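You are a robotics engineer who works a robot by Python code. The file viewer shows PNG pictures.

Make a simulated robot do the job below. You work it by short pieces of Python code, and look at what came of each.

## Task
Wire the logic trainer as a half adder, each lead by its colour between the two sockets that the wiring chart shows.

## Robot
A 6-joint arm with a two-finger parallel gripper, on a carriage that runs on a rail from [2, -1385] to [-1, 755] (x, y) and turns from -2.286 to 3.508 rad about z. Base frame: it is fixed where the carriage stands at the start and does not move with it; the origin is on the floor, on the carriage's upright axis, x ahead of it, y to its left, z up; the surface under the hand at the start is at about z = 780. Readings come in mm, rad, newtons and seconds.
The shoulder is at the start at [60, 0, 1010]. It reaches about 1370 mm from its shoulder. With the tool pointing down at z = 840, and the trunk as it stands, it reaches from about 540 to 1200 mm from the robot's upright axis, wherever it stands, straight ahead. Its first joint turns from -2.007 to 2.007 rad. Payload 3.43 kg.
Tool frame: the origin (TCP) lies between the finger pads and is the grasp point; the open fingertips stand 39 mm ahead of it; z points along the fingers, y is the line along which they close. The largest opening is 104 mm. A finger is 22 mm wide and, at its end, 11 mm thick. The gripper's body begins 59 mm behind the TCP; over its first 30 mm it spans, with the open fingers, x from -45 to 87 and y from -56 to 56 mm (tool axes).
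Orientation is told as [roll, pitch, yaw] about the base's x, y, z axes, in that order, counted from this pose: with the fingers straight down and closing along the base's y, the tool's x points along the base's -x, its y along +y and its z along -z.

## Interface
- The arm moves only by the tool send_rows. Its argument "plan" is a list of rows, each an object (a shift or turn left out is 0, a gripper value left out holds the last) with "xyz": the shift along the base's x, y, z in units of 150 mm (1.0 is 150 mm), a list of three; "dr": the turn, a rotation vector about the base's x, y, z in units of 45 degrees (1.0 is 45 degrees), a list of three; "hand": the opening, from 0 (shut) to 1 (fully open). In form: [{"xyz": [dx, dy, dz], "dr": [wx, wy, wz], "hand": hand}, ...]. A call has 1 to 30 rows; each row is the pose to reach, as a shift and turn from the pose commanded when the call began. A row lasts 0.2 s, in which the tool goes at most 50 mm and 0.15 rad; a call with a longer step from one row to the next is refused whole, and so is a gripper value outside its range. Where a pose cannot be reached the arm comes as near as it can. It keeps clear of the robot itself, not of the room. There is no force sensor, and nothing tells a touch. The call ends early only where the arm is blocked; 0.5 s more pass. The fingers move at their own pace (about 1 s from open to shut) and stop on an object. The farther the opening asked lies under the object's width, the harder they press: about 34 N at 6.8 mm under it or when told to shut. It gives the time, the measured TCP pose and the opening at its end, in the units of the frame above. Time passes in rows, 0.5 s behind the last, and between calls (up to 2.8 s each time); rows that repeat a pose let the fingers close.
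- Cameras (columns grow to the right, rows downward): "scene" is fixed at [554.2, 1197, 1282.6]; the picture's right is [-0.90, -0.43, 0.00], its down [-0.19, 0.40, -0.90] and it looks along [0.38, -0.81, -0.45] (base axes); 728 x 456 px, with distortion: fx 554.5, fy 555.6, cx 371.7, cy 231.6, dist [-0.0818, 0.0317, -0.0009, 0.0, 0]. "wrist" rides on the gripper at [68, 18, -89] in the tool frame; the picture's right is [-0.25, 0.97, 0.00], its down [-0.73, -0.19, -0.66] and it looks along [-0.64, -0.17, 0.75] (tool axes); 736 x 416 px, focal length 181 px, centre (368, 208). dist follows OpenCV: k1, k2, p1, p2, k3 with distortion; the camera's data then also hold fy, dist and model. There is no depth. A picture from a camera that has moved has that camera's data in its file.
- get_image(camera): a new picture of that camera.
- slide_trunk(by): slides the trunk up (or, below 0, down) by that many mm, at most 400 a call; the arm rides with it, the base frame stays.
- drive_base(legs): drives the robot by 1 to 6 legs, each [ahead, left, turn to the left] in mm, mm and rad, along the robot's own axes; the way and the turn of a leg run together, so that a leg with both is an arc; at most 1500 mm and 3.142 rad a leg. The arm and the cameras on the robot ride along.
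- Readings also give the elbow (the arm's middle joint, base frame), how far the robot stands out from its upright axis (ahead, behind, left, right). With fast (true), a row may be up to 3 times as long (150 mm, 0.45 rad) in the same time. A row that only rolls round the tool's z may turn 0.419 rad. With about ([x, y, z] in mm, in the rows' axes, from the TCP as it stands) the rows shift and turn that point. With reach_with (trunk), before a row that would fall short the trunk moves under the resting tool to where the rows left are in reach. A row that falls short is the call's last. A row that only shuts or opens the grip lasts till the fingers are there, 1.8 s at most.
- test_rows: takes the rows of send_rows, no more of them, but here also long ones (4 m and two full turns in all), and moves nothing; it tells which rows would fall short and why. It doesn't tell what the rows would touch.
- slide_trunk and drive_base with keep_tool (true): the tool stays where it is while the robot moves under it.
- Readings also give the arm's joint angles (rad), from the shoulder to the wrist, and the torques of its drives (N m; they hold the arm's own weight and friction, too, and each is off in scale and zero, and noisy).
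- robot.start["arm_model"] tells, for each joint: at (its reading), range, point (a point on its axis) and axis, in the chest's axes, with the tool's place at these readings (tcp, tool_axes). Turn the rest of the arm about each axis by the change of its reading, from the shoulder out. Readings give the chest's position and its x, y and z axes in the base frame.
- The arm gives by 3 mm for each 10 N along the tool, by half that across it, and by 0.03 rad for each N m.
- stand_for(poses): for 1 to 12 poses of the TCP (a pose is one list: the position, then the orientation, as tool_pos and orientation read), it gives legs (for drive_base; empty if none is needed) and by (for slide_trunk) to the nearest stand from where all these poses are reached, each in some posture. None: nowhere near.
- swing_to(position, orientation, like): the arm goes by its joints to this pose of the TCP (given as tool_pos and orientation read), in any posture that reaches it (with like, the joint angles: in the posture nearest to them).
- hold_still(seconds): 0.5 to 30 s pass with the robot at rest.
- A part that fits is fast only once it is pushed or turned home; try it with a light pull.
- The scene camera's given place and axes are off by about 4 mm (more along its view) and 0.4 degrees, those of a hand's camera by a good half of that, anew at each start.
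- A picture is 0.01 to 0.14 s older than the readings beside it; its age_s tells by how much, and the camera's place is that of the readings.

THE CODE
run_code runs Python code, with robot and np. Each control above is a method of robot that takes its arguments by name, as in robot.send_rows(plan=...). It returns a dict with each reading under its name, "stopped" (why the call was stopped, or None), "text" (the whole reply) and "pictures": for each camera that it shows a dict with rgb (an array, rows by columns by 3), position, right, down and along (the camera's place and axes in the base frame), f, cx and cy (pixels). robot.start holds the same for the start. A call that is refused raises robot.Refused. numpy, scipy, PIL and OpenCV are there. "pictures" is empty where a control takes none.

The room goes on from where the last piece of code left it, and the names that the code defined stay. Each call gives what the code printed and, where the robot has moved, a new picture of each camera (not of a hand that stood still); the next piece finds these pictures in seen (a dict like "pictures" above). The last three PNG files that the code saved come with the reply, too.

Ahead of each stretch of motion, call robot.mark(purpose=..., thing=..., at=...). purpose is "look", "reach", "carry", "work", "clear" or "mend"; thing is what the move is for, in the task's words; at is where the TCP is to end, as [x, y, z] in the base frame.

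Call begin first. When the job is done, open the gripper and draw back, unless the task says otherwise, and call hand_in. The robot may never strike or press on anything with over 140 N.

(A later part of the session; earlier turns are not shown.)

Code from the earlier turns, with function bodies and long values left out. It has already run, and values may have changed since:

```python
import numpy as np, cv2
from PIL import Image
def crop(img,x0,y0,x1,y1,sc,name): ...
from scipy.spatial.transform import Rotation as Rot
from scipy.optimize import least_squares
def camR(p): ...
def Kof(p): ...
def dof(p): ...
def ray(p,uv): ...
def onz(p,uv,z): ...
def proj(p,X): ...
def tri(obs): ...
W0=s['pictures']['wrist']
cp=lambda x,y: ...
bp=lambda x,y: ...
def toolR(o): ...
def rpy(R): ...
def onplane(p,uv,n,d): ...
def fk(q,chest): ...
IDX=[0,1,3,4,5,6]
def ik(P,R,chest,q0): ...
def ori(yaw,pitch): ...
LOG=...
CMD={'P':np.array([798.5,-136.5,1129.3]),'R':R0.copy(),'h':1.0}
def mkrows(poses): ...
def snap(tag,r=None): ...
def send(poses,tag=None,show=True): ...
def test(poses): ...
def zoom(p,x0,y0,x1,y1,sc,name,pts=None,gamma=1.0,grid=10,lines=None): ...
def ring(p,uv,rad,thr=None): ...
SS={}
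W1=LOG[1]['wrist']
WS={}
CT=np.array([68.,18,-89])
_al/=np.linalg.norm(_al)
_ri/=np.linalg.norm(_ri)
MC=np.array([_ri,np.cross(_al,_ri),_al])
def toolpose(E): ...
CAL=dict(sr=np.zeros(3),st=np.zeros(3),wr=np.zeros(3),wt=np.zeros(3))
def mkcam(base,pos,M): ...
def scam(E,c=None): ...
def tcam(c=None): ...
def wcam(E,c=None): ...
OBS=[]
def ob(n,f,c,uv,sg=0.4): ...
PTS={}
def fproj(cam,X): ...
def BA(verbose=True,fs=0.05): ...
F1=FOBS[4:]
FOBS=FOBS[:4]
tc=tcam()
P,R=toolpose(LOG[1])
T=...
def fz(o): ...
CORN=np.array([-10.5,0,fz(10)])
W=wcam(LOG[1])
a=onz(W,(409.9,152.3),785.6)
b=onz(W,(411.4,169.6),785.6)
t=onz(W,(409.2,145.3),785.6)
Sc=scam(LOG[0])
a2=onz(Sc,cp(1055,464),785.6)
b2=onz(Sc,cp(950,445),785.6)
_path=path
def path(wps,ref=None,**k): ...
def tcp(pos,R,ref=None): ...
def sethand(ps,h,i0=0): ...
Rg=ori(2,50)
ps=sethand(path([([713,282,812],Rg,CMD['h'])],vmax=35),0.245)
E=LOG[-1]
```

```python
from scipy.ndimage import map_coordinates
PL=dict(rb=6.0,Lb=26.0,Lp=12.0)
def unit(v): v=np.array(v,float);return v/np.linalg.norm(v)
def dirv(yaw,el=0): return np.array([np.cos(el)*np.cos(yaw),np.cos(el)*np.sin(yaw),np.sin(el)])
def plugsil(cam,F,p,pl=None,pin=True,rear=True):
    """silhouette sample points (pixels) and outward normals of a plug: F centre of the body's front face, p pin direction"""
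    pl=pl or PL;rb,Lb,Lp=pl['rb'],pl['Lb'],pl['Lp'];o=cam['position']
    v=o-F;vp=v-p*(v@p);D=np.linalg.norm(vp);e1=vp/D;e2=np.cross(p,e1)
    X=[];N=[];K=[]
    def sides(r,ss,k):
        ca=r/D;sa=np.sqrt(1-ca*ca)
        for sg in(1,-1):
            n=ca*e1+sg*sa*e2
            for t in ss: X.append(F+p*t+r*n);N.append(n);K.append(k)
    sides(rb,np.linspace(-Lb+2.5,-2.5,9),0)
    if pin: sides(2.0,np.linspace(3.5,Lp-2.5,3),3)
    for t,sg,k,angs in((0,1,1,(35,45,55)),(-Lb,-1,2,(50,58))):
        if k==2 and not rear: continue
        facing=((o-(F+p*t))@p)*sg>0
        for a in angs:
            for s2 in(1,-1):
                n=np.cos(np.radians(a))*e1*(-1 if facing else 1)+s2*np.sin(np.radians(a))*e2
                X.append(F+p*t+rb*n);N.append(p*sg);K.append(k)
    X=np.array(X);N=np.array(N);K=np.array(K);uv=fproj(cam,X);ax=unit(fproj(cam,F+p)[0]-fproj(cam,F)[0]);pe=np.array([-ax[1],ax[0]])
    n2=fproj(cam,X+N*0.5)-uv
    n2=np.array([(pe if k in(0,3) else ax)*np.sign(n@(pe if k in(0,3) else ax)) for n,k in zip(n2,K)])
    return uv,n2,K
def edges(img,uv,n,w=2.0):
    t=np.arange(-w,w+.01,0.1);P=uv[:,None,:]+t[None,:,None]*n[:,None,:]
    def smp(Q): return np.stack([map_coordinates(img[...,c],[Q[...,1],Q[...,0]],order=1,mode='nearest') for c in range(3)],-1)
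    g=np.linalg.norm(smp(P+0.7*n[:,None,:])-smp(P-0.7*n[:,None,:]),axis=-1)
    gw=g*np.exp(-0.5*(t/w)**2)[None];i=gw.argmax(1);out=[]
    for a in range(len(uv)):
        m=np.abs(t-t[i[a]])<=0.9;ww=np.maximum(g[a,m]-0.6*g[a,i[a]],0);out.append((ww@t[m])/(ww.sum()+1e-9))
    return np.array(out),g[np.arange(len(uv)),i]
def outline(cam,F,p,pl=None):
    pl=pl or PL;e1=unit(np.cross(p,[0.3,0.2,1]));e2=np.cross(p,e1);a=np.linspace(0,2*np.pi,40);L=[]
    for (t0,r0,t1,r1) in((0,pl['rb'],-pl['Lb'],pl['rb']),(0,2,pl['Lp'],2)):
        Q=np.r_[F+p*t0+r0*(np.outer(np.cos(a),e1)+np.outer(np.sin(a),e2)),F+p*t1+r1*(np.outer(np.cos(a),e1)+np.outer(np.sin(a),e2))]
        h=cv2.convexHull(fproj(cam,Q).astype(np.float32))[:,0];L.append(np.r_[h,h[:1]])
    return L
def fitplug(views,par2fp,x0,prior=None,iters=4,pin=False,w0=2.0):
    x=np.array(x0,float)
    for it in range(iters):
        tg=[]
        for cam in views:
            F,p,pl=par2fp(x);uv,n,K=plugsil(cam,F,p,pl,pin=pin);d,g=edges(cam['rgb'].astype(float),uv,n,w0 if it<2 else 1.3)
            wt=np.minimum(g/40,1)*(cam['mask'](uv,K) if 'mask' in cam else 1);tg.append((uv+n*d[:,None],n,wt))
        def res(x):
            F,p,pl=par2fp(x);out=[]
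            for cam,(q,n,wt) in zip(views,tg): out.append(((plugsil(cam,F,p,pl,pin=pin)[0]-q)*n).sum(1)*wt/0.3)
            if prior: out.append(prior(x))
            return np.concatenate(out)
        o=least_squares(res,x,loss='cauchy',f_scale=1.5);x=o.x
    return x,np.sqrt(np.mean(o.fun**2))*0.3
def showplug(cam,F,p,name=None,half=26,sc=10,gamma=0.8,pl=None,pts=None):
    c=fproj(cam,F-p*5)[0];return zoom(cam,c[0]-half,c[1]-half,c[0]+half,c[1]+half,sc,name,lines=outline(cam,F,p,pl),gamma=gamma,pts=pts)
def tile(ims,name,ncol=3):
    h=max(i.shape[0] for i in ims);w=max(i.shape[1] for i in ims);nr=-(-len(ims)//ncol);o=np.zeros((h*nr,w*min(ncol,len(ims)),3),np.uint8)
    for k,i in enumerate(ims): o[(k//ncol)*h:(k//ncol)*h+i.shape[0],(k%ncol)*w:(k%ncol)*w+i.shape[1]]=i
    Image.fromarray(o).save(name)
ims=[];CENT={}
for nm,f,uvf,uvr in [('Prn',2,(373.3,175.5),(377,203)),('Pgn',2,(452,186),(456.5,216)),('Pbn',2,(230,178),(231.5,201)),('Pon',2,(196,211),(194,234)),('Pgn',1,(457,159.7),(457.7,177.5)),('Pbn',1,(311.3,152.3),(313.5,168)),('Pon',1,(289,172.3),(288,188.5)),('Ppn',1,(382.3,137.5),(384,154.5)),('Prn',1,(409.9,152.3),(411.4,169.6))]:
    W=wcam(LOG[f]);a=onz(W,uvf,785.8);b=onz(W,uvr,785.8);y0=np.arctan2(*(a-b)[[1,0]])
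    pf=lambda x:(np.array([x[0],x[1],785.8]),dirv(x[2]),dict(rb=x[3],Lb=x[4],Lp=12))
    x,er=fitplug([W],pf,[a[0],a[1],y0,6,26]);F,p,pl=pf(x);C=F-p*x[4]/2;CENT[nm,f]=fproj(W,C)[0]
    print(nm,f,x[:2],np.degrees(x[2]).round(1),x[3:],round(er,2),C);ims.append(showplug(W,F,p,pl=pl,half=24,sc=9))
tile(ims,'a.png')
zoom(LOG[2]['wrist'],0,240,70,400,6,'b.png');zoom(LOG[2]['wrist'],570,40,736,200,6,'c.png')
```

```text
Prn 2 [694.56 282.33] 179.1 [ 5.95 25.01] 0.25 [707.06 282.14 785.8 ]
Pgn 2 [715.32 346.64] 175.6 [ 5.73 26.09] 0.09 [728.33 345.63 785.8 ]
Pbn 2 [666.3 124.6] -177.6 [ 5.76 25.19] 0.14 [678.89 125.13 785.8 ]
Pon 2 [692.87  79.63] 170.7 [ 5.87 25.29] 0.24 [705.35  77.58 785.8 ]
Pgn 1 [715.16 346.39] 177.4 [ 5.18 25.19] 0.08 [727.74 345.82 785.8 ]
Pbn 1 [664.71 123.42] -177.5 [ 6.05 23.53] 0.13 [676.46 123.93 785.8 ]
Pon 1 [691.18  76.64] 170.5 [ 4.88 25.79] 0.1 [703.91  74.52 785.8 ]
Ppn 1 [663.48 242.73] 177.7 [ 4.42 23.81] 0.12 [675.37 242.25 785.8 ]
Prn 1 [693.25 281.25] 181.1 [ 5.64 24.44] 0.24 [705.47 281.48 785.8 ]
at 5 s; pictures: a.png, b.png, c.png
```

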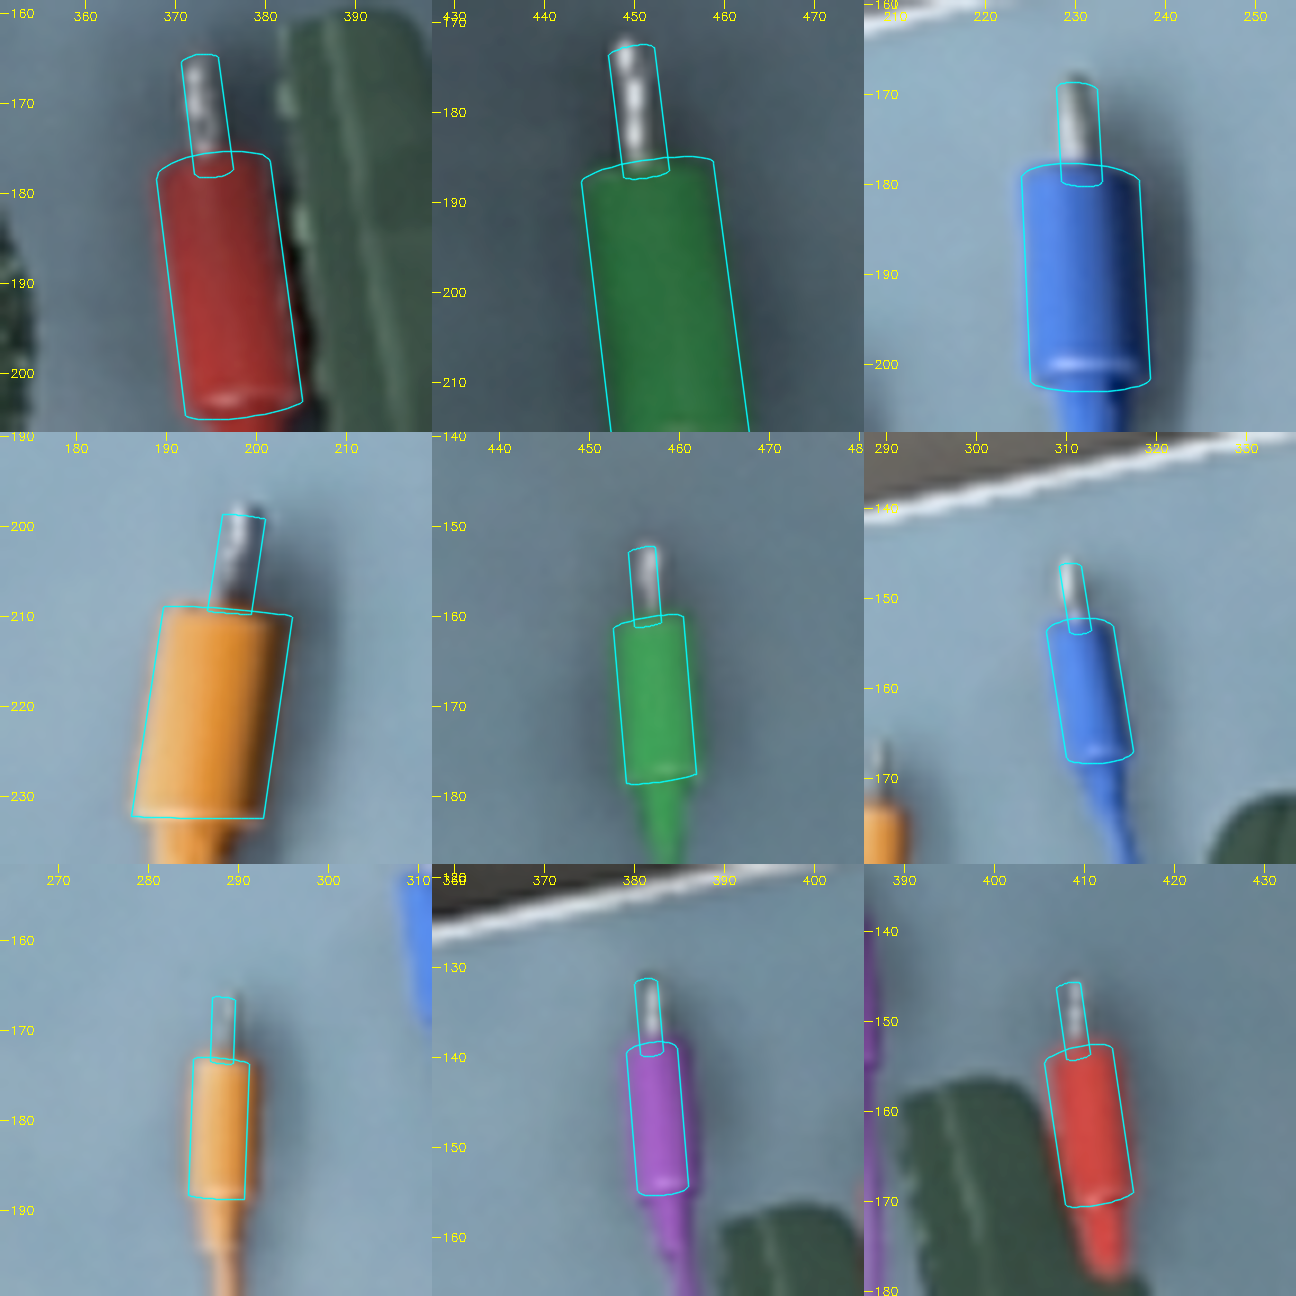

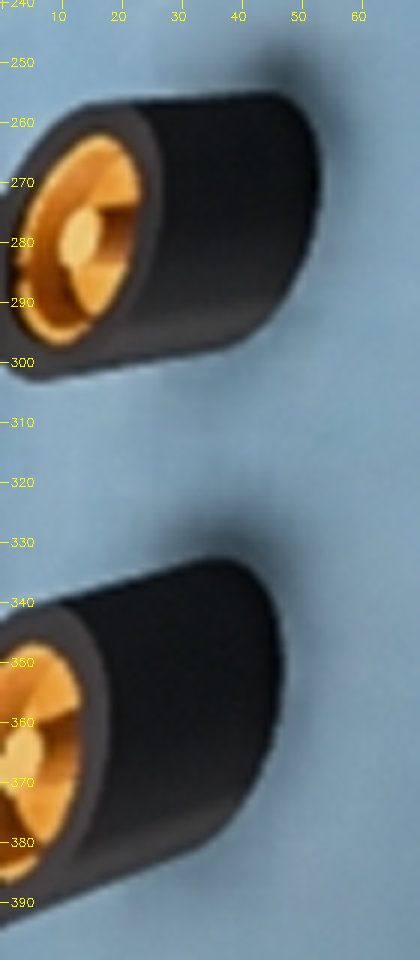

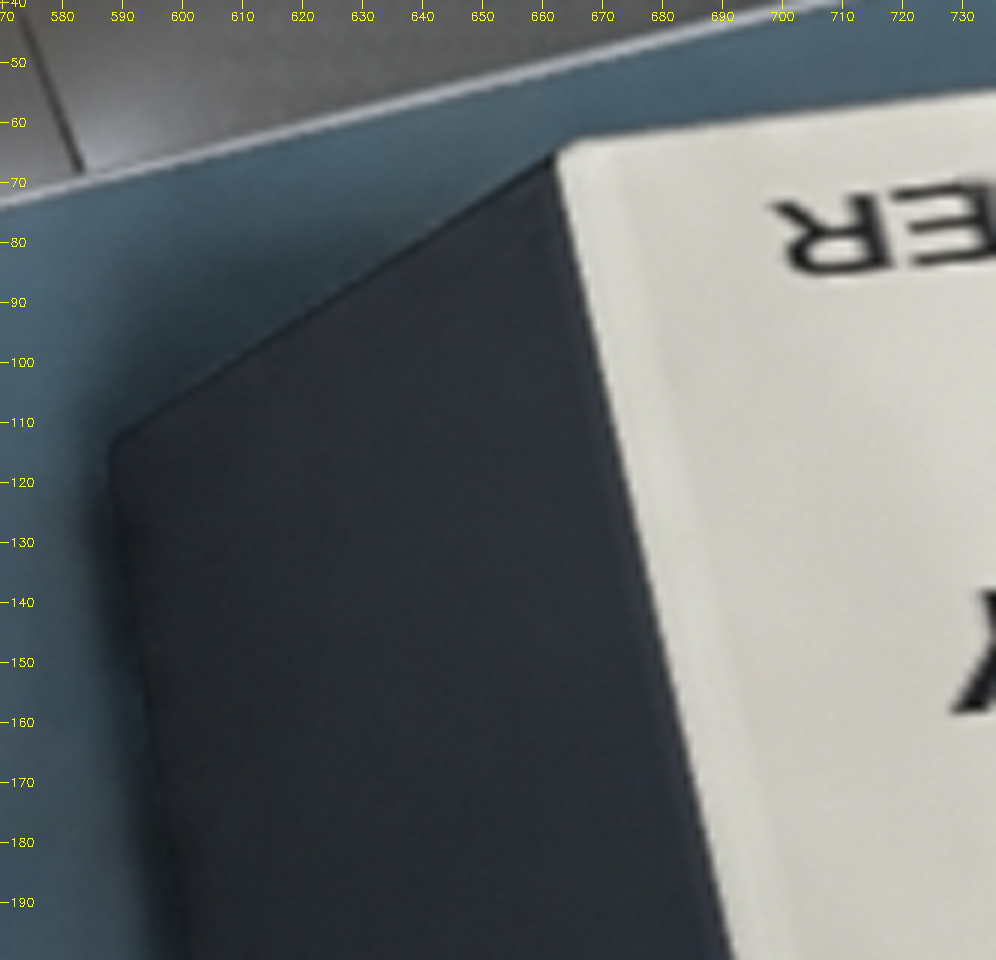

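```python
OBS=[o for o in OBS if not(o[1]==1 and o[0] in('Prn','Pgn','Pbn','Pon','Pyn') and o[2]=='w')]
for (n,f),uv in CENT.items():
    if n!='Ppn': ob(n,f,'w',uv,0.3 if f==2 else 0.4)
ob('wh1',2,'w',(12.8,279),0.7);ob('wh2',2,'w',(3.5,364.5),0.7)
ob('Bfr',2,'w',(665,63.5),1.2)
FOBS=FOBS[:3]
BA(fs=0.05)
BA(fs=0.7)
for n in('Prn','Pgn','Pon','Bfr','S14','S15'): print(n,PTS[n])
for E in LOG:
    p,R,_=fk(E['r']['joint angles'],np.array(E['r']['chest position']));P,Rc=toolpose(E);print('fk-cam',p-P,'read-cam',E['r']['tool_pos']-P,'cmd-cam',E['cmd'][0]-P,Rot.from_matrix(R@Rc.T).as_rotvec()*1000,Rot.from_matrix(toolR(E['r']['orientation'])@Rc.T).as_rotvec()*1000)
tc=tcam();print(onplane(tc,(382,161.5),[1,0,0],10.5),onplane(tc,(345.3,170.2),[1,0,0],10.5),fz(25.1))
```

```text
cost 24.409192621870616 62
{'sr': array([-0.12,  3.52, -3.72]), 'st': array([-2.53,  7.84, -1.77]), 'wr': array([ 1.41, -6.25,  0.66]), 'wt': array([ 2.02,  0.94, -3.17]), 'zp': np.float64(783.26), 'zs': np.float64(827.62), 'fw': np.float64(10.12), 'fz': np.float64(38.86), 'fy': np.float64(0.4)}
sd [1.73 1.96 1.83 2.27 3.55 2.72 1.36 2.26 1.76 0.69 0.34 0.9  1.28 1.28 0.27 0.41 0.39]
  fin 0 1 -1 [-0.   -0.25]
  fin 0 -1 -1 [0.2  0.05]
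  fin 0 1 1 [-0.08 -0.05]
cost 13.080709725678574 62
{'sr': array([ 0.17,  2.58, -4.68]), 'st': array([-1.11,  1.18, -4.62]), 'wr': array([-0.19, -2.01,  0.41]), 'wt': array([ 1.19,  0.63, -2.82]), 'zp': np.float64(784.23), 'zs': np.float64(827.98), 'fw': np.float64(10.07), 'fz': np.float64(38.94), 'fy': np.float64(0.2)}
sd [1.84 2.05 2.28 2.71 3.66 2.84 1.96 2.58 2.08 0.7  0.4  1.01 1.45 1.43 0.28 0.4  0.4 ]
  fin 0 1 -1 [-0.03 -0.19]
  fin 0 -1 -1 [0.14 0.16]
  fin 0 1 1 [-0.06 -0.05]
 frame 0 [ 1.94 -0.28 -0.54] [-0.26  0.1   0.4 ]
 frame 1 [-0.17 -0.52  1.23] [ 0.45  0.19 -0.86]
 frame 2 [-0.8   0.25  0.27] [-0.14 -0.33  0.51]
Prn [706.28 281.31 784.23]
Pgn [727.77 345.2  784.22]
Pon [704.67  75.06 784.21]
Bfr [674.15 457.35 826.64]
S14 [855.13 489.72 827.98]
S15 [756.41 504.89 827.98]
fk-cam [0.37 0.24 0.86] read-cam [-1.38  0.78  0.24] cmd-cam [-1.38  0.78  0.24] [ 1.14  0.99 -1.64] [ 1.07  0.6  -0.64]
fk-cam [0.38 0.43 0.28] read-cam [-0.61  0.67 -2.68] cmd-cam [-0.86 -0.16 -1.77] [0.19 0.51 0.35] [-0.43 -0.78  0.68]
fk-cam [0.23 0.97 1.22] read-cam [-0.39  0.32  0.6 ] cmd-cam [-0.17  1.07  0.62] [-0.27  1.88 -0.89] [ 1.1   1.85 -1.66]
[10.5  13.29 23.95] [ 10.5  -13.65  24.13] 24.64137425819832
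at 5 s; pictures: none, as the robot has not moved
```

```python
def toolpose(E):
    Rc=camR(E['wrist']).T@MC;Pc=np.array(E['wrist']['position'])-Rc@CT
    Pf,Rf,_=fk(E['r']['joint angles'],np.array(E['r']['chest position']));Pf=Pf-np.array([0.4,0.4,0.8])
    Pr=np.array(E['r']['tool_pos']);Rr=toolR(E['r']['orientation'])
    R=Rot.from_matrix([Rc,Rf,Rr]).mean([0.4,0.35,0.25]).as_matrix()
    return 0.4*Pc+0.4*Pf+0.2*Pr,R
BA(fs=0.4,verbose=False)
W=wcam(LOG[2]);zp=CAL['zp']
PL=dict(rb=6.0,Lb=25.5,Lp=13.0)
pf=lambda x:(np.array([x[0],x[1],zp]),dirv(x[2]),PL)
x,er=fitplug([W],pf,[694.5,282.3,np.pi]);print(x,np.degrees(x[2]),er)
F,p,_=pf(x);Rg=ori(-0.5,50);tg=F-p*18;tg[2]=780.3;print(tg)
ps=path([(tg,Rg,CMD['h'])],vmax=14,nmin=4);print(len(ps))
r=send(ps,'atR1')
def where(E=None):
    E=E or LOG[-1];P,R=toolpose(E);print('corner',P+R@CORN,'act-cmd',P+R@CORN-(E['cmd'][0]+E['cmd'][1]@CORN),'rot',1000*Rot.from_matrix(R@E['cmd'][1].T).as_rotvec())
where();E=LOG[-1];P,R=toolpose(E);o=E['r']['opening']
T=[P+R@np.array([sx*10.3,sy*o/2,fz(o)]) for sx in(1,-1) for sy in(1,-1)]
zoom(E['wrist'],320,130,420,230,9,'a.png',lines=outline(wcam(E),F,p),pts=fproj(wcam(E),T));zoom(E['scene'],470,225,540,280,14,'b.png',gamma=0.7,lines=outline(scam(E),F,p),pts=fproj(scam(E),T))
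```

```text
cost 13.302627832251872 62
{'sr': array([ 0.44,  2.41, -5.47]), 'st': array([-0.64,  1.53, -4.35]), 'wr': array([-0.33, -2.32,  0.65]), 'wt': array([ 1.3 ,  0.65, -3.01]), 'zp': np.float64(784.15), 'zs': np.float64(828.11), 'fw': np.float64(10.07), 'fz': np.float64(38.92), 'fy': np.float64(0.26)}
sd [1.78 1.98 2.07 2.49 3.4  2.74 1.64 2.39 1.89 0.68 0.36 0.94 1.31 1.3  0.28 0.4  0.39]
[693.67 282.21   3.13] 179.41735695458343 0.2599826021378793
[711.67 282.03 780.3 ]
4
atR1 t 6.5 pos [722.5, 281.3, 805.1] err [ 0.81 -0.64  2.68] rerr mrad [1.31 3.33 1.19] open 25.1 q [-0.328, 1.031, 0.0, 1.618, 0.26, 1.349, 0.159] tq [-3.58, -69.3, -4.32, -4.9, 0.78, -0.15, 0.41] chest [0.5, -0.1, 1011.3]
corner [712.92 281.31 782.19] act-cmd [ 1.25 -0.72  1.89] rot [0.68 3.37 3.64]
at 7 s; pictures: scene, wrist, a.png, b.png
```

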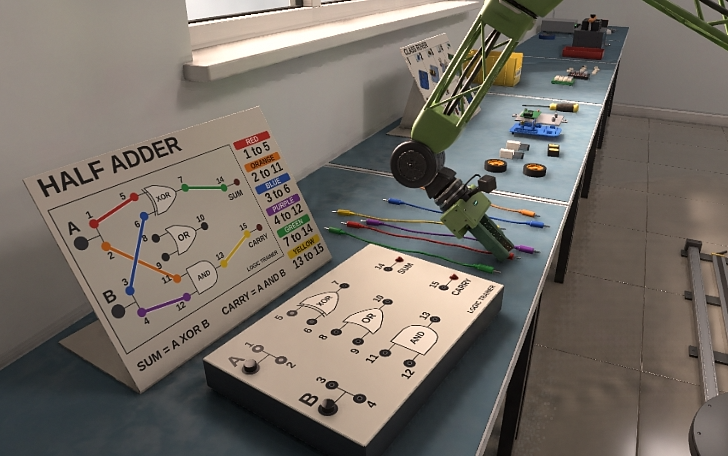

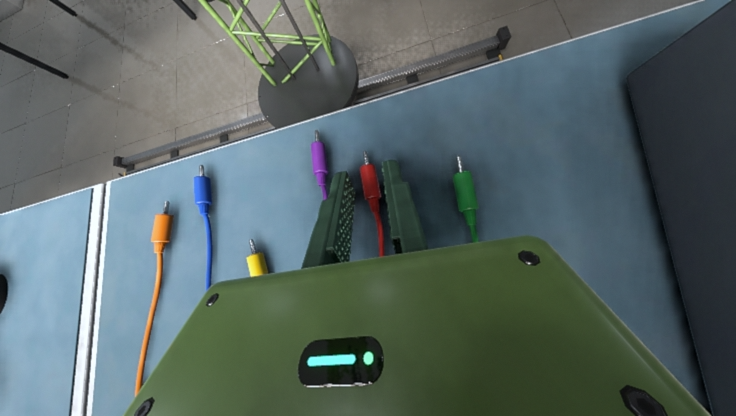

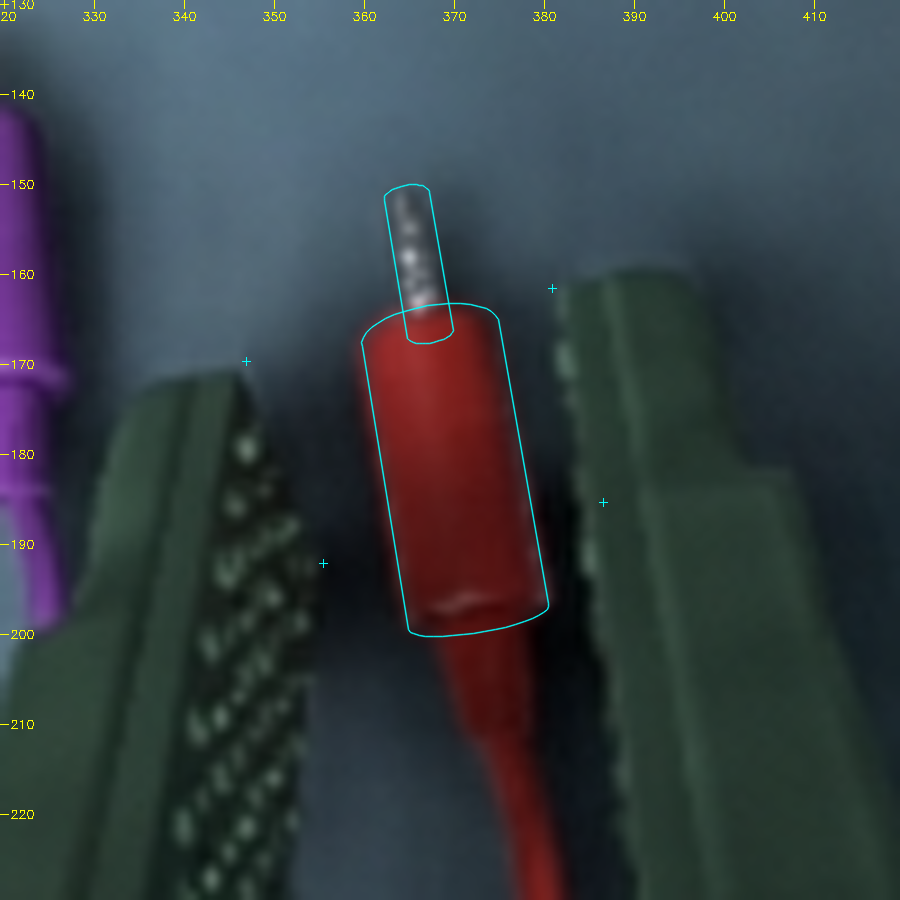

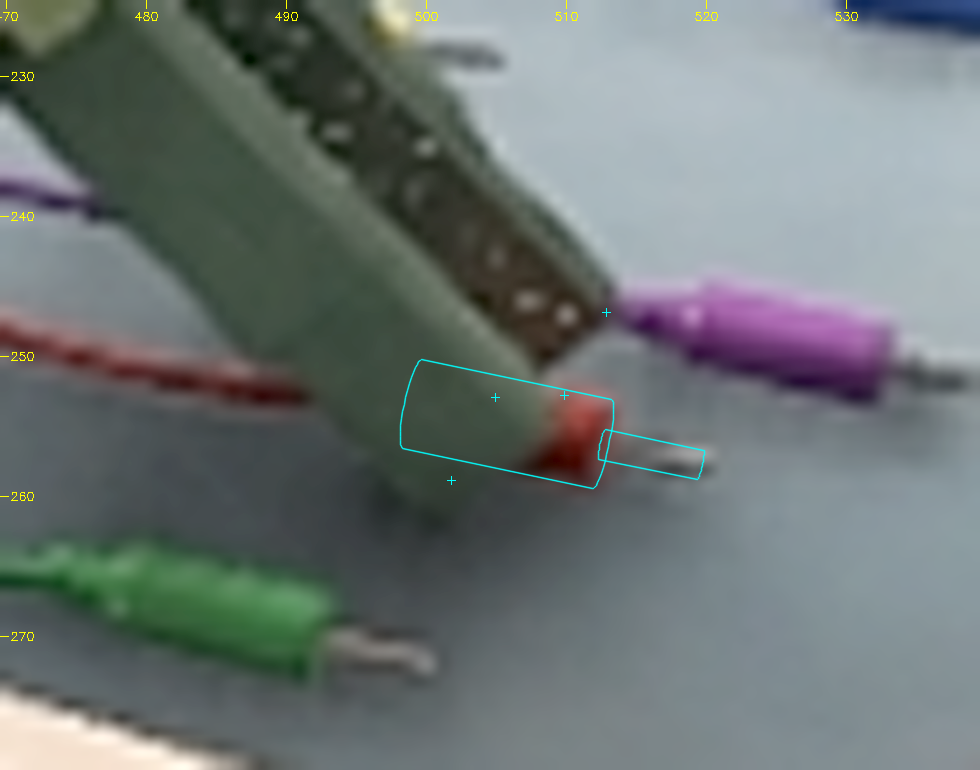

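```python
r=send([(CMD['P'],CMD['R'],0.0)],'gripR1');where();E=LOG[-1]
import inspect
def BAfix():
    pass
ob('Prn',3,'w',fproj(wcam(LOG[3]),F-p*12.75)[0],5)
OBS.pop()
P,R=toolpose(E);o=E['r']['opening']
T=[P+R@np.array([sx*10.3,sy*o/2,fz(o)]) for sx in(1,-1) for sy in(1,-1)]
zoom(E['wrist'],320,130,420,230,9,'a.png',pts=fproj(wcam(E),T),gamma=0.7);zoom(E['scene'],470,225,540,280,14,'b.png',gamma=0.7,pts=fproj(scam(E),T))
```

```text
gripR1 t 7.3 pos [721.9, 282.1, 801.7] err [ 0.21  0.16 -0.72] rerr mrad [0.02 3.34 2.73] open 12.2 q [-0.328, 1.031, 0.0, 1.62, 0.26, 1.346, 0.159] tq [-2.6, -74.28, -3.66, -6.46, 0.77, 0.45, 0.2] chest [0.8, -0.0, 1011.1]
corner [712.83 281.6  780.61] act-cmd [ 1.16 -0.43  0.31] rot [0.24 2.33 4.  ]
at 7 s; pictures: scene, wrist, a.png, b.png
```

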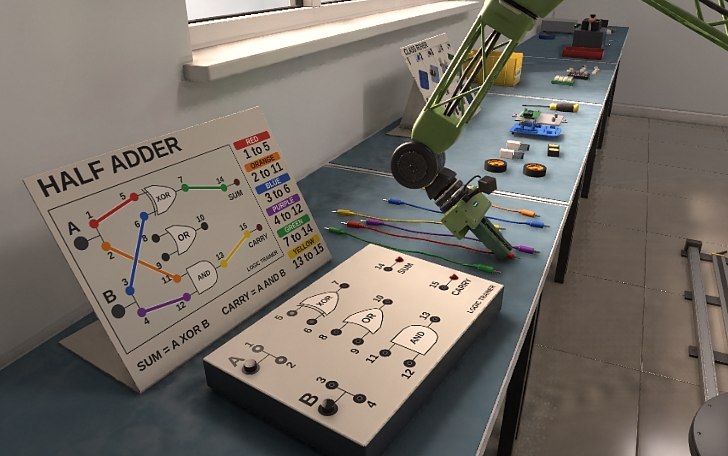

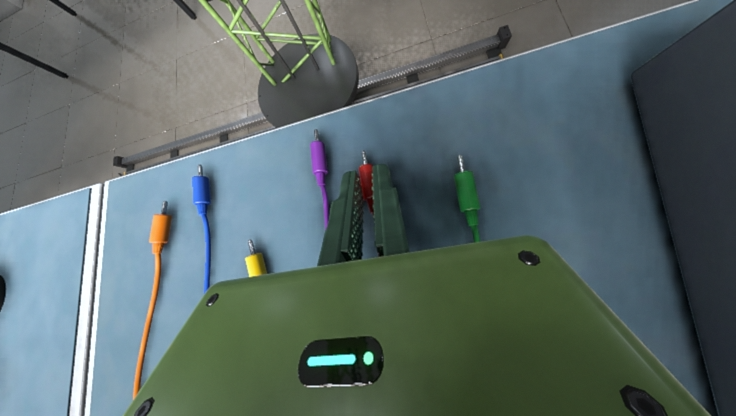

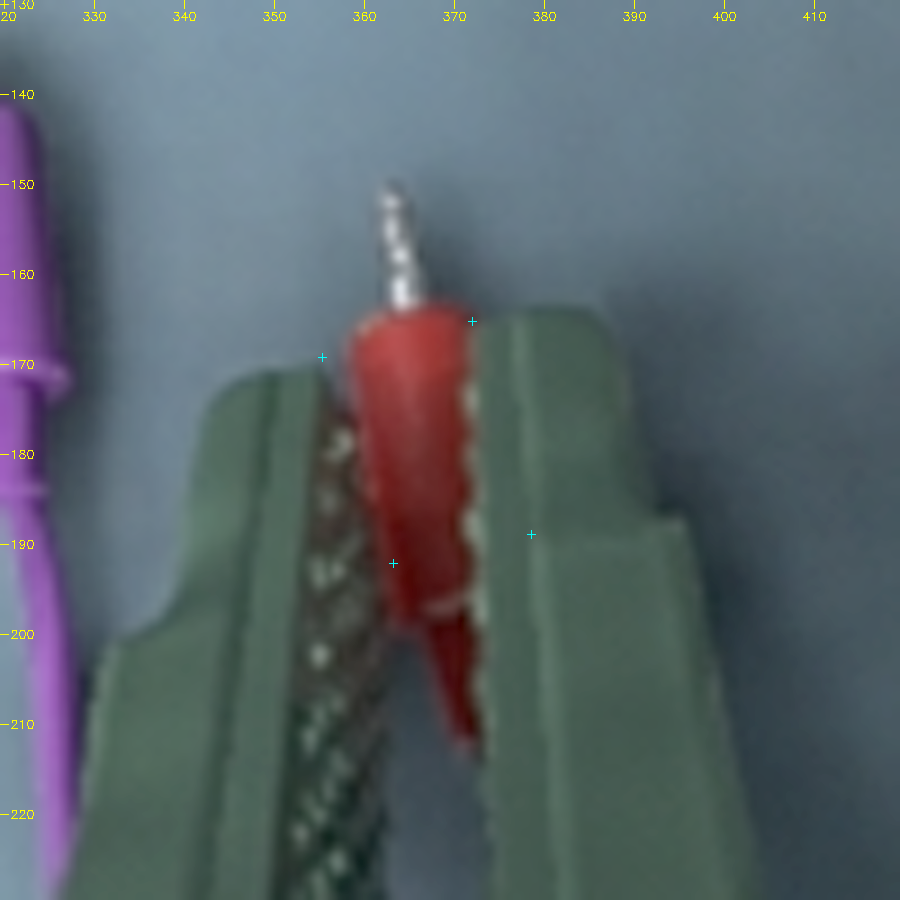

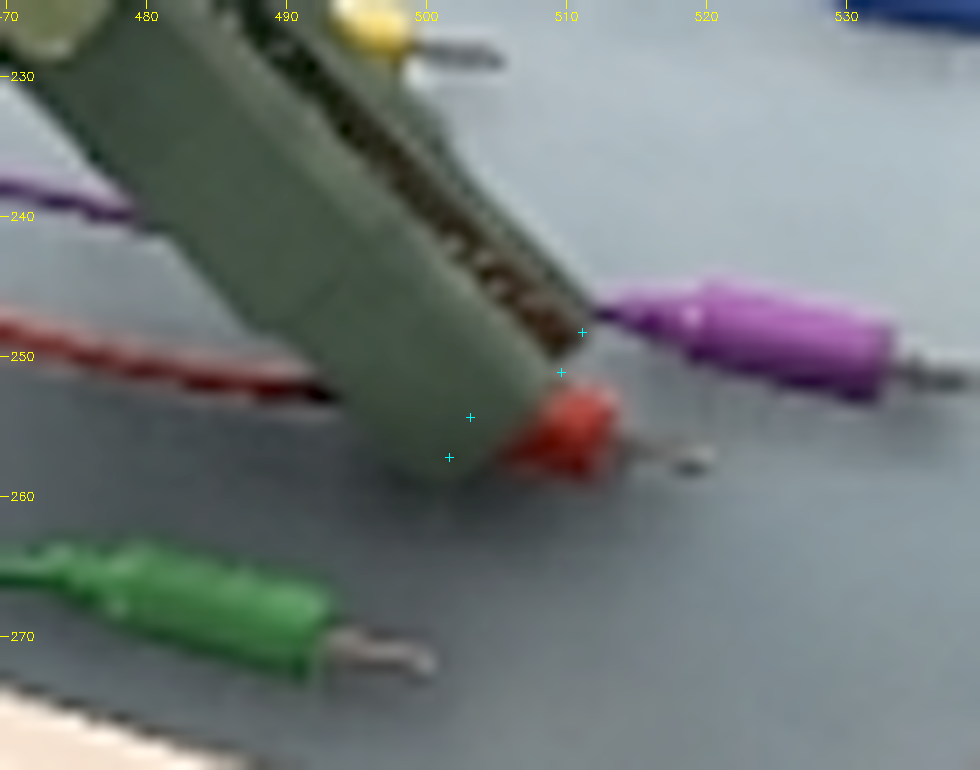

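```python
ps=path([([716,282,825],ori(-0.5,50),0),([790,285,1020],ori(0,32),0),([820,300,1150],ori(0,15),0),([800,410,1195],ori(-3,5),0),([765,500,1192],ori(-5,0),0)],vmax=38,ramp=0.25)
print(len(ps));test(ps)
robot.mark(purpose='carry',thing='red lead, first plug to socket 1',at=tcp([926,748,848],ori(-8,-40)))
r=send(ps,'hangR');where();E=LOG[-1]
zoom(E['scene'],300,0,560,330,3.5,'a.png',grid=20);zoom(E['wrist'],280,100,560,270,5,'b.png')
```

```text
22
["would fall short: row 14, 15, 16, 17, 18, 19, 20, 21, 22 (row 14: the arm would meet the robot's body; short by 14.0 mm and 0.035 rad; no clear posture reaches the last pose from here; with reach_with the robot looks for a place from which the rows are in reach)"]
hangR t 10.6 pos [812.1, 309.6, 1181.9] err [  57.56 -191.32  -31.99] rerr mrad [ 14.54 233.65  83.41] open 12.2 q [-0.368, 0.599, 0.0, 1.431, 0.091, 1.328, 0.342] tq [-2.47, -64.93, -3.81, -13.33, 0.57, 0.86, 0.37] chest [0.8, 0.1, 1011.0]
corner [ 818.42  310.54 1159.19] act-cmd [  53.42 -189.46  -32.81] rot [ 14.6  231.49  83.13]
at 11 s; pictures: scene, wrist, a.png, b.png
```

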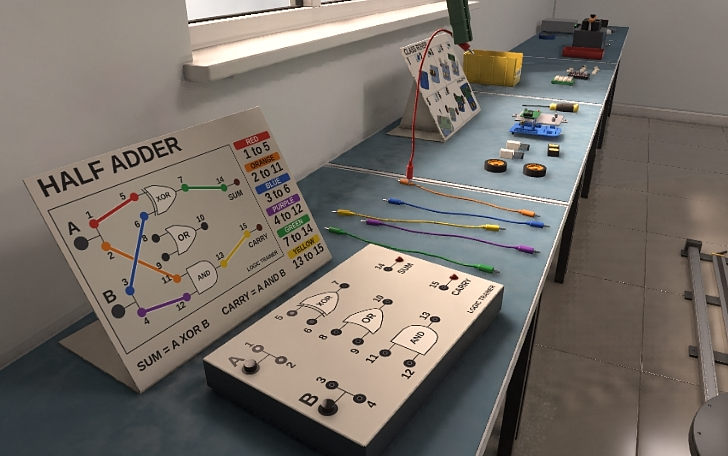

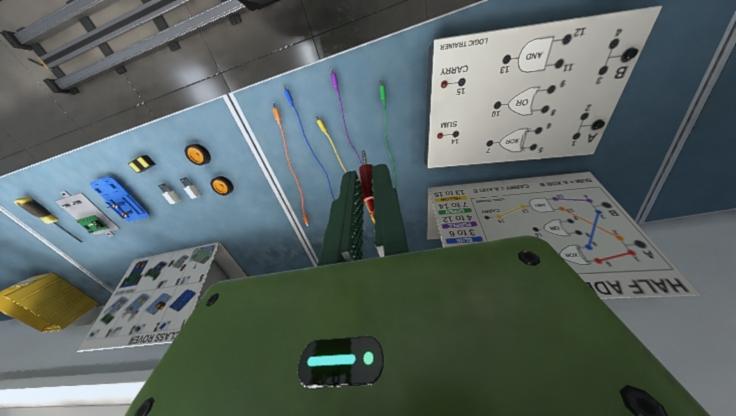

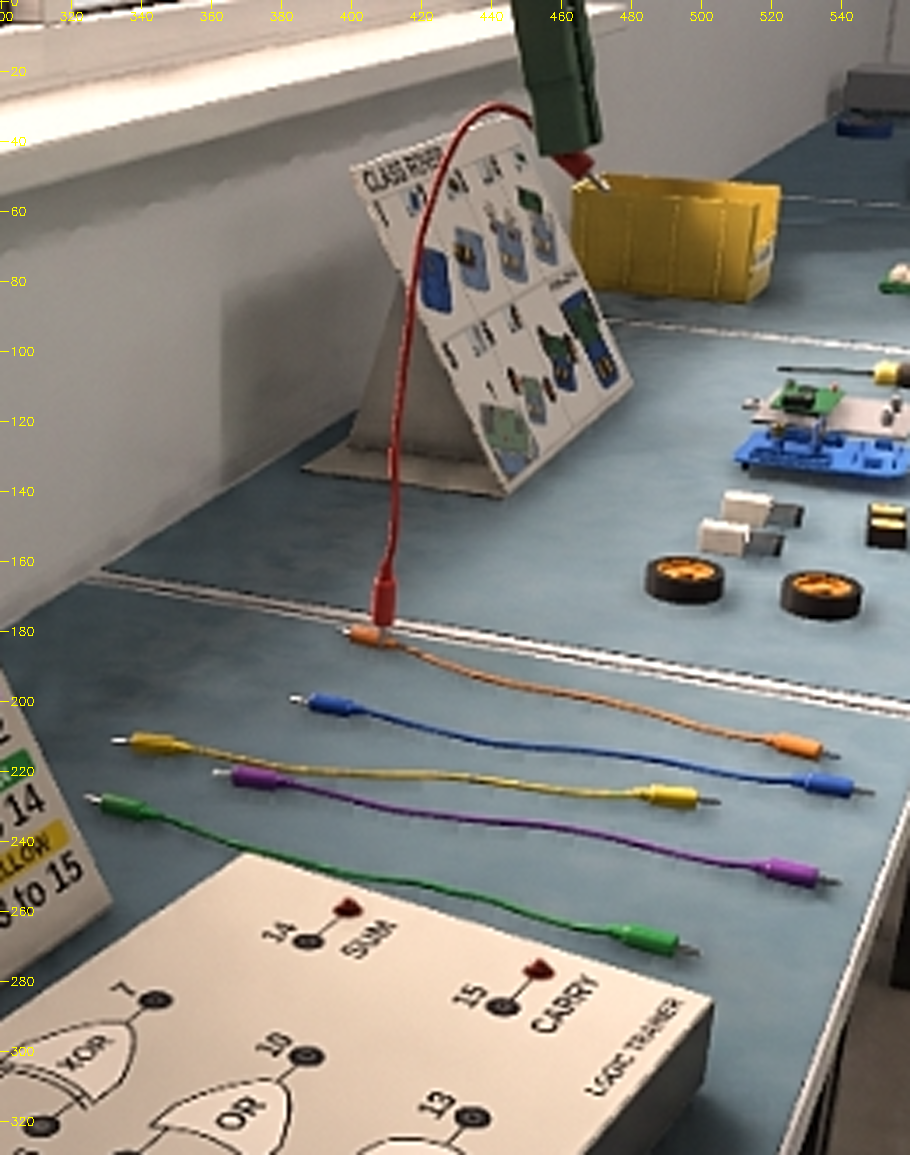

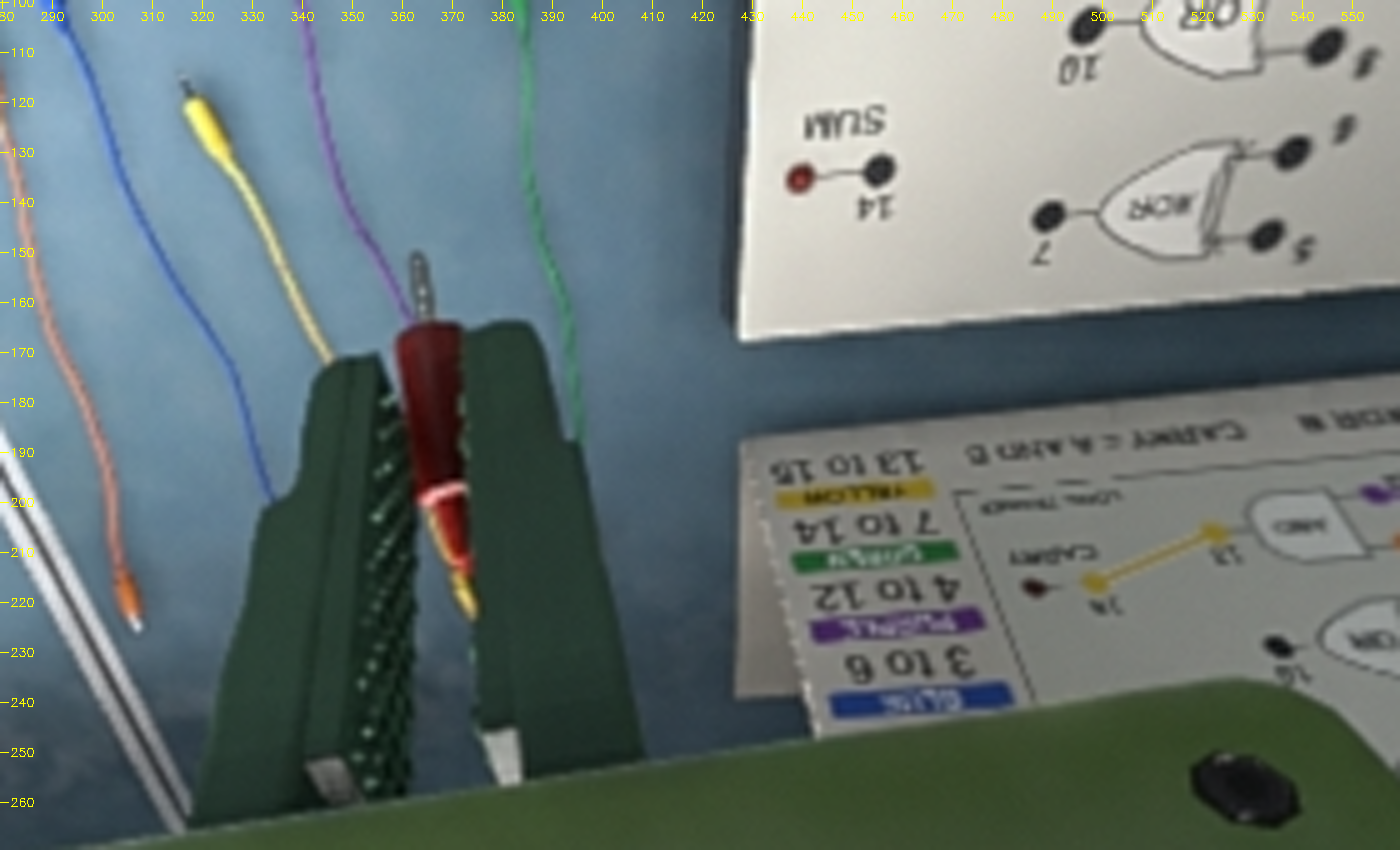

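```python
print(r['text'])
E=LOG[-1];P,R=toolpose(E);CMD['P'],CMD['R']=P.copy(),R.copy();E['cmd']=(P.copy(),R.copy())
Sc=scam(E);n=R[:,1]
for uv in[(409,182),(409.3,177.5),(409.5,163),(442,29),(473,53)]: print(onplane(Sc,uv,n,n@P))
f=len(LOG)-1;W=wcam(E)
def ringauto(cam,X,rr=7.2):
    a=np.linspace(0,2*np.pi,36,endpoint=False);circ=fproj(cam,X+rr*np.c_[np.cos(a),np.sin(a),0*a]);c0=fproj(cam,X)[0]
    g=cam['rgb'].astype(float).mean(2);t=np.linspace(0.55,1.6,50);c=np.zeros(2);sc=1
    for it in range(4):
        D=circ-c0;Q=c0+c+t[None,:,None]*D[:,None,:]*sc;v=map_coordinates(g,[Q[...,1],Q[...,0]],order=1,mode='nearest');pts=[];nn=[];ii=[]
        for i in range(len(a)):
            i0=v[i,:18].argmin();lo=v[i,i0];hi=np.percentile(v[i,28:],85);m=(lo+hi)/2
            if hi-lo<20: continue
            k=np.where(v[i,i0:]>m)[0][0]+i0;tt=t[k-1]+(m-v[i,k-1])/(v[i,k]-v[i,k-1])*(t[1]-t[0]);tg=circ[(i+1)%36]-circ[i-1]
            pts.append(c0+c+tt*D[i]*sc);nn.append(unit([tg[1],-tg[0]]));ii.append(i)
        pts=np.array(pts);nn=np.array(nn)
        o=least_squares(lambda x:((c0+x[:2]+D[ii]*x[2]-pts)*nn).sum(1),[c[0],c[1],sc],loss='cauchy',f_scale=0.12);c=o.x[:2];sc=o.x[2]
    return c0+c,np.median(np.abs(o.fun)),sc*rr
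for k in range(1,16):
    c,er,rr=ringauto(W,PTS['S%d'%k]);print(k,c,c-fproj(W,PTS['S%d'%k])[0],round(er,2),round(rr,2));ob('S%d'%k,f,'w',c,0.2)
OBS=[o for o in OBS if not(o[0][0]=='S' and o[2]=='s')]
for k in range(1,16):
    c,er,rr=ringauto(scam(LOG[0]),PTS['S%d'%k]);print('s',k,c-SS[k],round(er,2),round(rr,2));ob('S%d'%k,0,'s',c,0.15)
zoom(W,150,130,260,210,9,'a.png')
```

```text
t: 10.6
tool_pos: [812.1, 309.6, 1181.9]
orientation: [0.004, 0.234, -0.003]
opening: 12.2
joint angles: [-0.368, 0.599, 0.0, 1.431, 0.091, 1.328, 0.342]
joint torques: [-2.47, -64.93, -3.81, -13.33, 0.57, 0.86, 0.37]
elbow: [461.3, 150.4, 1550.0]
out of reach, approached as far as the arm can: row 14 (row 14: the arm would meet the robot's body; short by 13.0 mm and 0.035 rad)
joints allow a turn about the tool's z of: [2.618, -3.316]
trunk travel left (down, up): [-625.0, 365.0]
robot x, y, heading: [3.1, 0.7, -0.001]
stands out: [928.0, 267.0, 985.0, 1615.0]
chest position: [0.8, 0.1, 1011.0]
chest axes: [[1.0, -0.0002, 0.0], [0.0002, 1.0, 0.0], [0.0, 0.0, 1.0]]
[891.65 311.24 907.  ]
[891.37 311.2  915.8 ]
[891.95 311.09 943.48]
[ 844.03  310.36 1176.3 ]
[ 790.45  310.72 1142.83]
1 [576.07 135.65] [-0.58  0.64] 0.04 7.1
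2 [584.11 115.93] [-0.53  0.64] 0.05 7.09
3 [602.77  70.01] [-0.73  0.87] 0.04 7.17
4 [613.6   43.38] [-0.9   1.11] 0.05 7.25
5 [532.93 146.71] [-0.45  0.52] 0.03 7.13
6 [538.07 130.13] [-0.7   0.73] 0.04 7.08
7 [489.32 142.91] [-0.49  0.63] 0.04 6.91
8 [544.68 108.91] [-0.54  0.7 ] 0.04 7.12
9 [550.9   88.99] [-0.68  0.82] 0.05 7.14
10 [497.06 104.83] [-0.45  0.74] 0.04 6.99
11 [558.88  63.33] [-0.82  0.96] 0.04 7.18
12 [566.43  38.98] [-0.97  1.13] 0.05 7.19
13 [506.23  58.99] [-0.57  0.88] 0.04 7.02
14 [455.34 133.7 ] [-0.34  0.68] 0.04 6.93
15 [461.36  81.68] [-0.32  0.8 ] 0.05 6.99
s 1 [-0.01 -0.05] 0.07 7.63
s 2 [0.01 0.04] 0.04 7.56
s 3 [-0.   -0.03] 0.07 7.48
s 4 [-0.   -0.06] 0.05 7.58
s 5 [-0.02 -0.01] 0.06 7.57
s 6 [ 0.02 -0.03] 0.07 7.37
s 7 [-0.02  0.06] 0.06 7.39
s 8 [ 0.02 -0.02] 0.06 7.5
s 9 [-0.03 -0.02] 0.05 7.58
s 10 [-0.01 -0.04] 0.07 7.49
s 11 [ 0.   -0.06] 0.05 7.49
s 12 [-0.02 -0.04] 0.05 7.48
s 13 [ 0.02 -0.03] 0.1 7.38
s 14 [-0.02 -0.06] 0.06 7.23
s 15 [-0.04  0.03] 0.06 7.44
at 11 s; pictures: a.png
```

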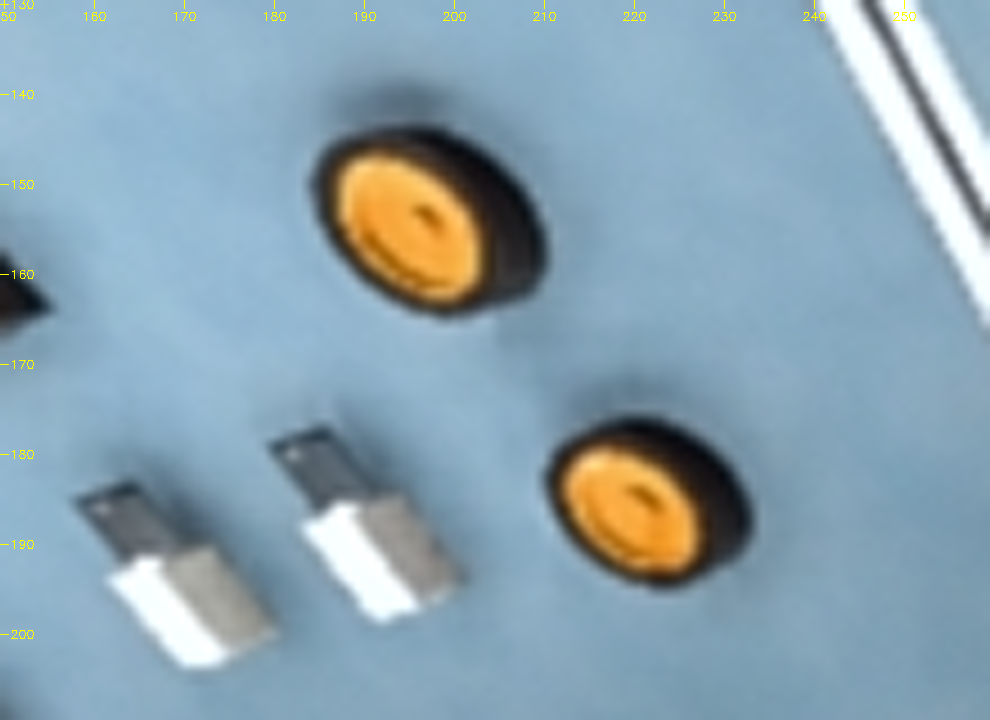

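```python
ob('wh1',f,'w',(195,154.7),0.4);ob('wh2',f,'w',(219.7,186.2),0.4)
def BA(verbose=True,fs=0.4,rs=0.0008):
    names=sorted({o[0] for o in OBS});frames=sorted({o[1] for o in OBS if o[2]=='w'})
    for n in names:
        if n not in PTS:
            oo=[((scam if o[2]=='s' else wcam)(LOG[o[1]]),o[3]) for o in OBS if o[0]==n]
            PTS[n]=tri(oo)[0] if len(oo)>1 else onz(*oo[0],829)
    x0=np.r_[CAL['sr'],CAL['st'],CAL['wr'],CAL['wt'],CAL.get('zp',786),CAL.get('zs',825),10.5,39,0,np.zeros(6*len(frames)),np.concatenate([PTS[n] for n in names])]
    TP={f:toolpose(LOG[f]) for f in frames};nf=17+6*len(frames);ni={n:i for i,n in enumerate(names)}
    G={}
    for o in OBS: G.setdefault('s' if o[2]=='s' else o[1],[]).append(o)
    G={k:(np.array([ni[o[0]] for o in v]),np.array([o[3] for o in v]),np.array([o[4] for o in v])) for k,v in G.items()}
    iP=[ni[n] for n in names if n[0]=='P'];iS=[ni[n] for n in names if n[0]=='S']
    def un(x): return dict(sr=x[0:3],st=x[3:6],wr=x[6:9],wt=x[9:12],zp=x[12],zs=x[13],fw=x[14],fz=x[15],fy=x[16])
    def res(x,rep=False):
        c=un(x);X=x[nf:].reshape(-1,3);tc=tcam(c);Mt=np.array([tc['right'],tc['down'],tc['along']]);wc={'s':scam(LOG[0],c)}
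        out=[c['sr']/0.007,c['st']/5,c['wr']/0.004,c['wt']/2.5,[(c['zp']-786)/0.4,(c['fw']-10.5)/0.5,(c['fz']-39)/0.5,c['fy']/0.5]]
        for i,f in enumerate(frames):
            d=x[17+6*i:23+6*i];P,R=TP[f];R=Rot.from_rotvec(d[:3]).as_matrix()@R;wc[f]=mkcam(W0,P+d[3:]+R@tc['position'],Mt@R.T);out+=[d[:3]/rs,d[3:]/fs]
        for k,(ii,uv,sg) in G.items():
            r=fproj(wc[k],X[ii])-uv;out.append((r/sg[:,None]).ravel())
            if rep:
                for i,rr,s_ in zip(ii,r,sg):
                    if np.linalg.norm(rr)>2*s_: print('  res',names[i],k,rr)
        for f,sx,sy,uv in FOBS:
            r=fproj(tc,[sx*c['fw'],sy*(52+c['fy']),c['fz']])[0]-uv;out.append(r/0.5)
        out+=[(X[iP,2]-c['zp'])/0.2,(X[iS,2]-c['zs'])/0.03]
        if rep: return [x[17+6*i:23+6*i] for i in range(len(frames))]
        return np.concatenate(out)
    o=least_squares(res,x0,loss='soft_l1',f_scale=1.5,x_scale='jac')
    CAL.update(un(o.x))
    for i,n in enumerate(names): PTS[n]=o.x[nf+3*i:nf+3*i+3].copy()
    sd=np.sqrt(np.diag(np.linalg.pinv(o.jac.T@o.jac)))
    print('cost',round(o.cost,1),len(o.fun)-len(x0),{k:np.round(v*(1000 if k in('sr','wr') else 1),2).tolist() for k,v in CAL.items()})
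    if verbose:
        print('sd',sd[:17]*np.r_[[1000]*3,[1]*3,[1000]*3,[1]*8])
        for f,d in zip(frames,res(o.x,True)): print(' frame',f,d[:3]*1000,d[3:])
BA()
for k in range(1,16): print(k,PTS['S%d'%k])
print(PTS['Bfr'],PTS['Bbr'])
def ok(ps):
    good=True
    for i in range(0,len(ps),30):
        t=robot.test_rows(plan=mkrows(ps[i:i+30]))['text']
        if 'every row is in reach' not in t: print(t);good=False
    return good
def joints(ps,q0=None):
    q=np.array(q0 if q0 is not None else LOG[-1]['r']['joint angles']);Q=[q]
    for P,R,h in ps:
        q,e=ik(P,R,np.array(LOG[-1]['r']['chest position']),q);Q.append(q)
    Q=np.array(Q);print('max step',np.abs(np.diff(Q,axis=0)).max(0)[IDX],'min|q6|',np.abs(Q[:,5]).min().round(2),'min q2+q4',(Q[:,1]+Q[:,3]).min().round(2),'end',Q[-1][IDX]);return Q
ps=path([([730,440,1125],ori(-3,12),0),([712,505,1085],ori(-4,10),0),([770,600,985],ori(-6,-8),0),([880,715,905],ori(-8,-32),0),([921,747,880],ori(-8,-40),0)],vmax=36)
print(len(ps),ok(ps));joints(ps)
```

```text
cost 15.1 96 {'sr': [0.19, 2.61, -7.54], 'st': [2.01, 1.29, -3.35], 'wr': [-1.36, -2.0, 2.42], 'wt': [1.77, 0.78, -4.22], 'zp': 785.87, 'zs': 829.51, 'fw': 10.07, 'fz': 38.85, 'fy': 0.6}
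sd [1.2  1.47 1.4  1.51 2.3  1.98 1.07 1.66 1.33 0.48 0.31 0.59 0.39 0.6  0.26 0.5  0.33]
 frame 0 [ 0.36 -0.14 -0.19] [-0.04  0.05  0.19]
 frame 1 [ 0.15 -0.2   0.14] [ 0.37  0.16 -0.22]
 frame 2 [-0.31  0.04  0.07] [-0.18 -0.33  0.27]
 frame 5 [-0.04  0.24  0.03] [-0.13  0.09 -0.07]
1 [926.63 746.54 829.51]
2 [887.32 752.71 829.51]
3 [808.38 765.14 829.51]
4 [769.05 771.33 829.51]
5 [929.42 660.01 829.51]
6 [893.83 665.69 829.51]
7 [896.08 564.15 829.51]
8 [852.37 672.06 829.51]
9 [816.96 677.79 829.51]
10 [819.15 576.23 829.51]
11 [775.53 684.33 829.51]
12 [740.06 689.96 829.51]
13 [742.3  588.31 829.51]
14 [856.05 489.4  829.51]
15 [757.45 504.92 829.51]
[675.18 457.7  828.24] [920.6  420.1  827.89]
would fall short: row 2, 3, 4, 5, 6, 7, 8, 9, 10, 11, 12, 13, 14, 15, 16, 17, 18, 19, 20, 21, 22, 23, 24 (row 2: the arm would meet the robot's body; short by 11.0 mm and 0.0 rad; no clear posture reaches the last pose from here; with reach_with the robot looks for a place from which the rows are in reach)
24 False
max step [0.04 0.05 0.06 0.12 0.08 0.11] min|q6| 0.71 min q2+q4 2.03 end [-0.83  1.11  1.07 -0.9   0.74  1.59]
at 13 s; pictures: scene, wrist
```

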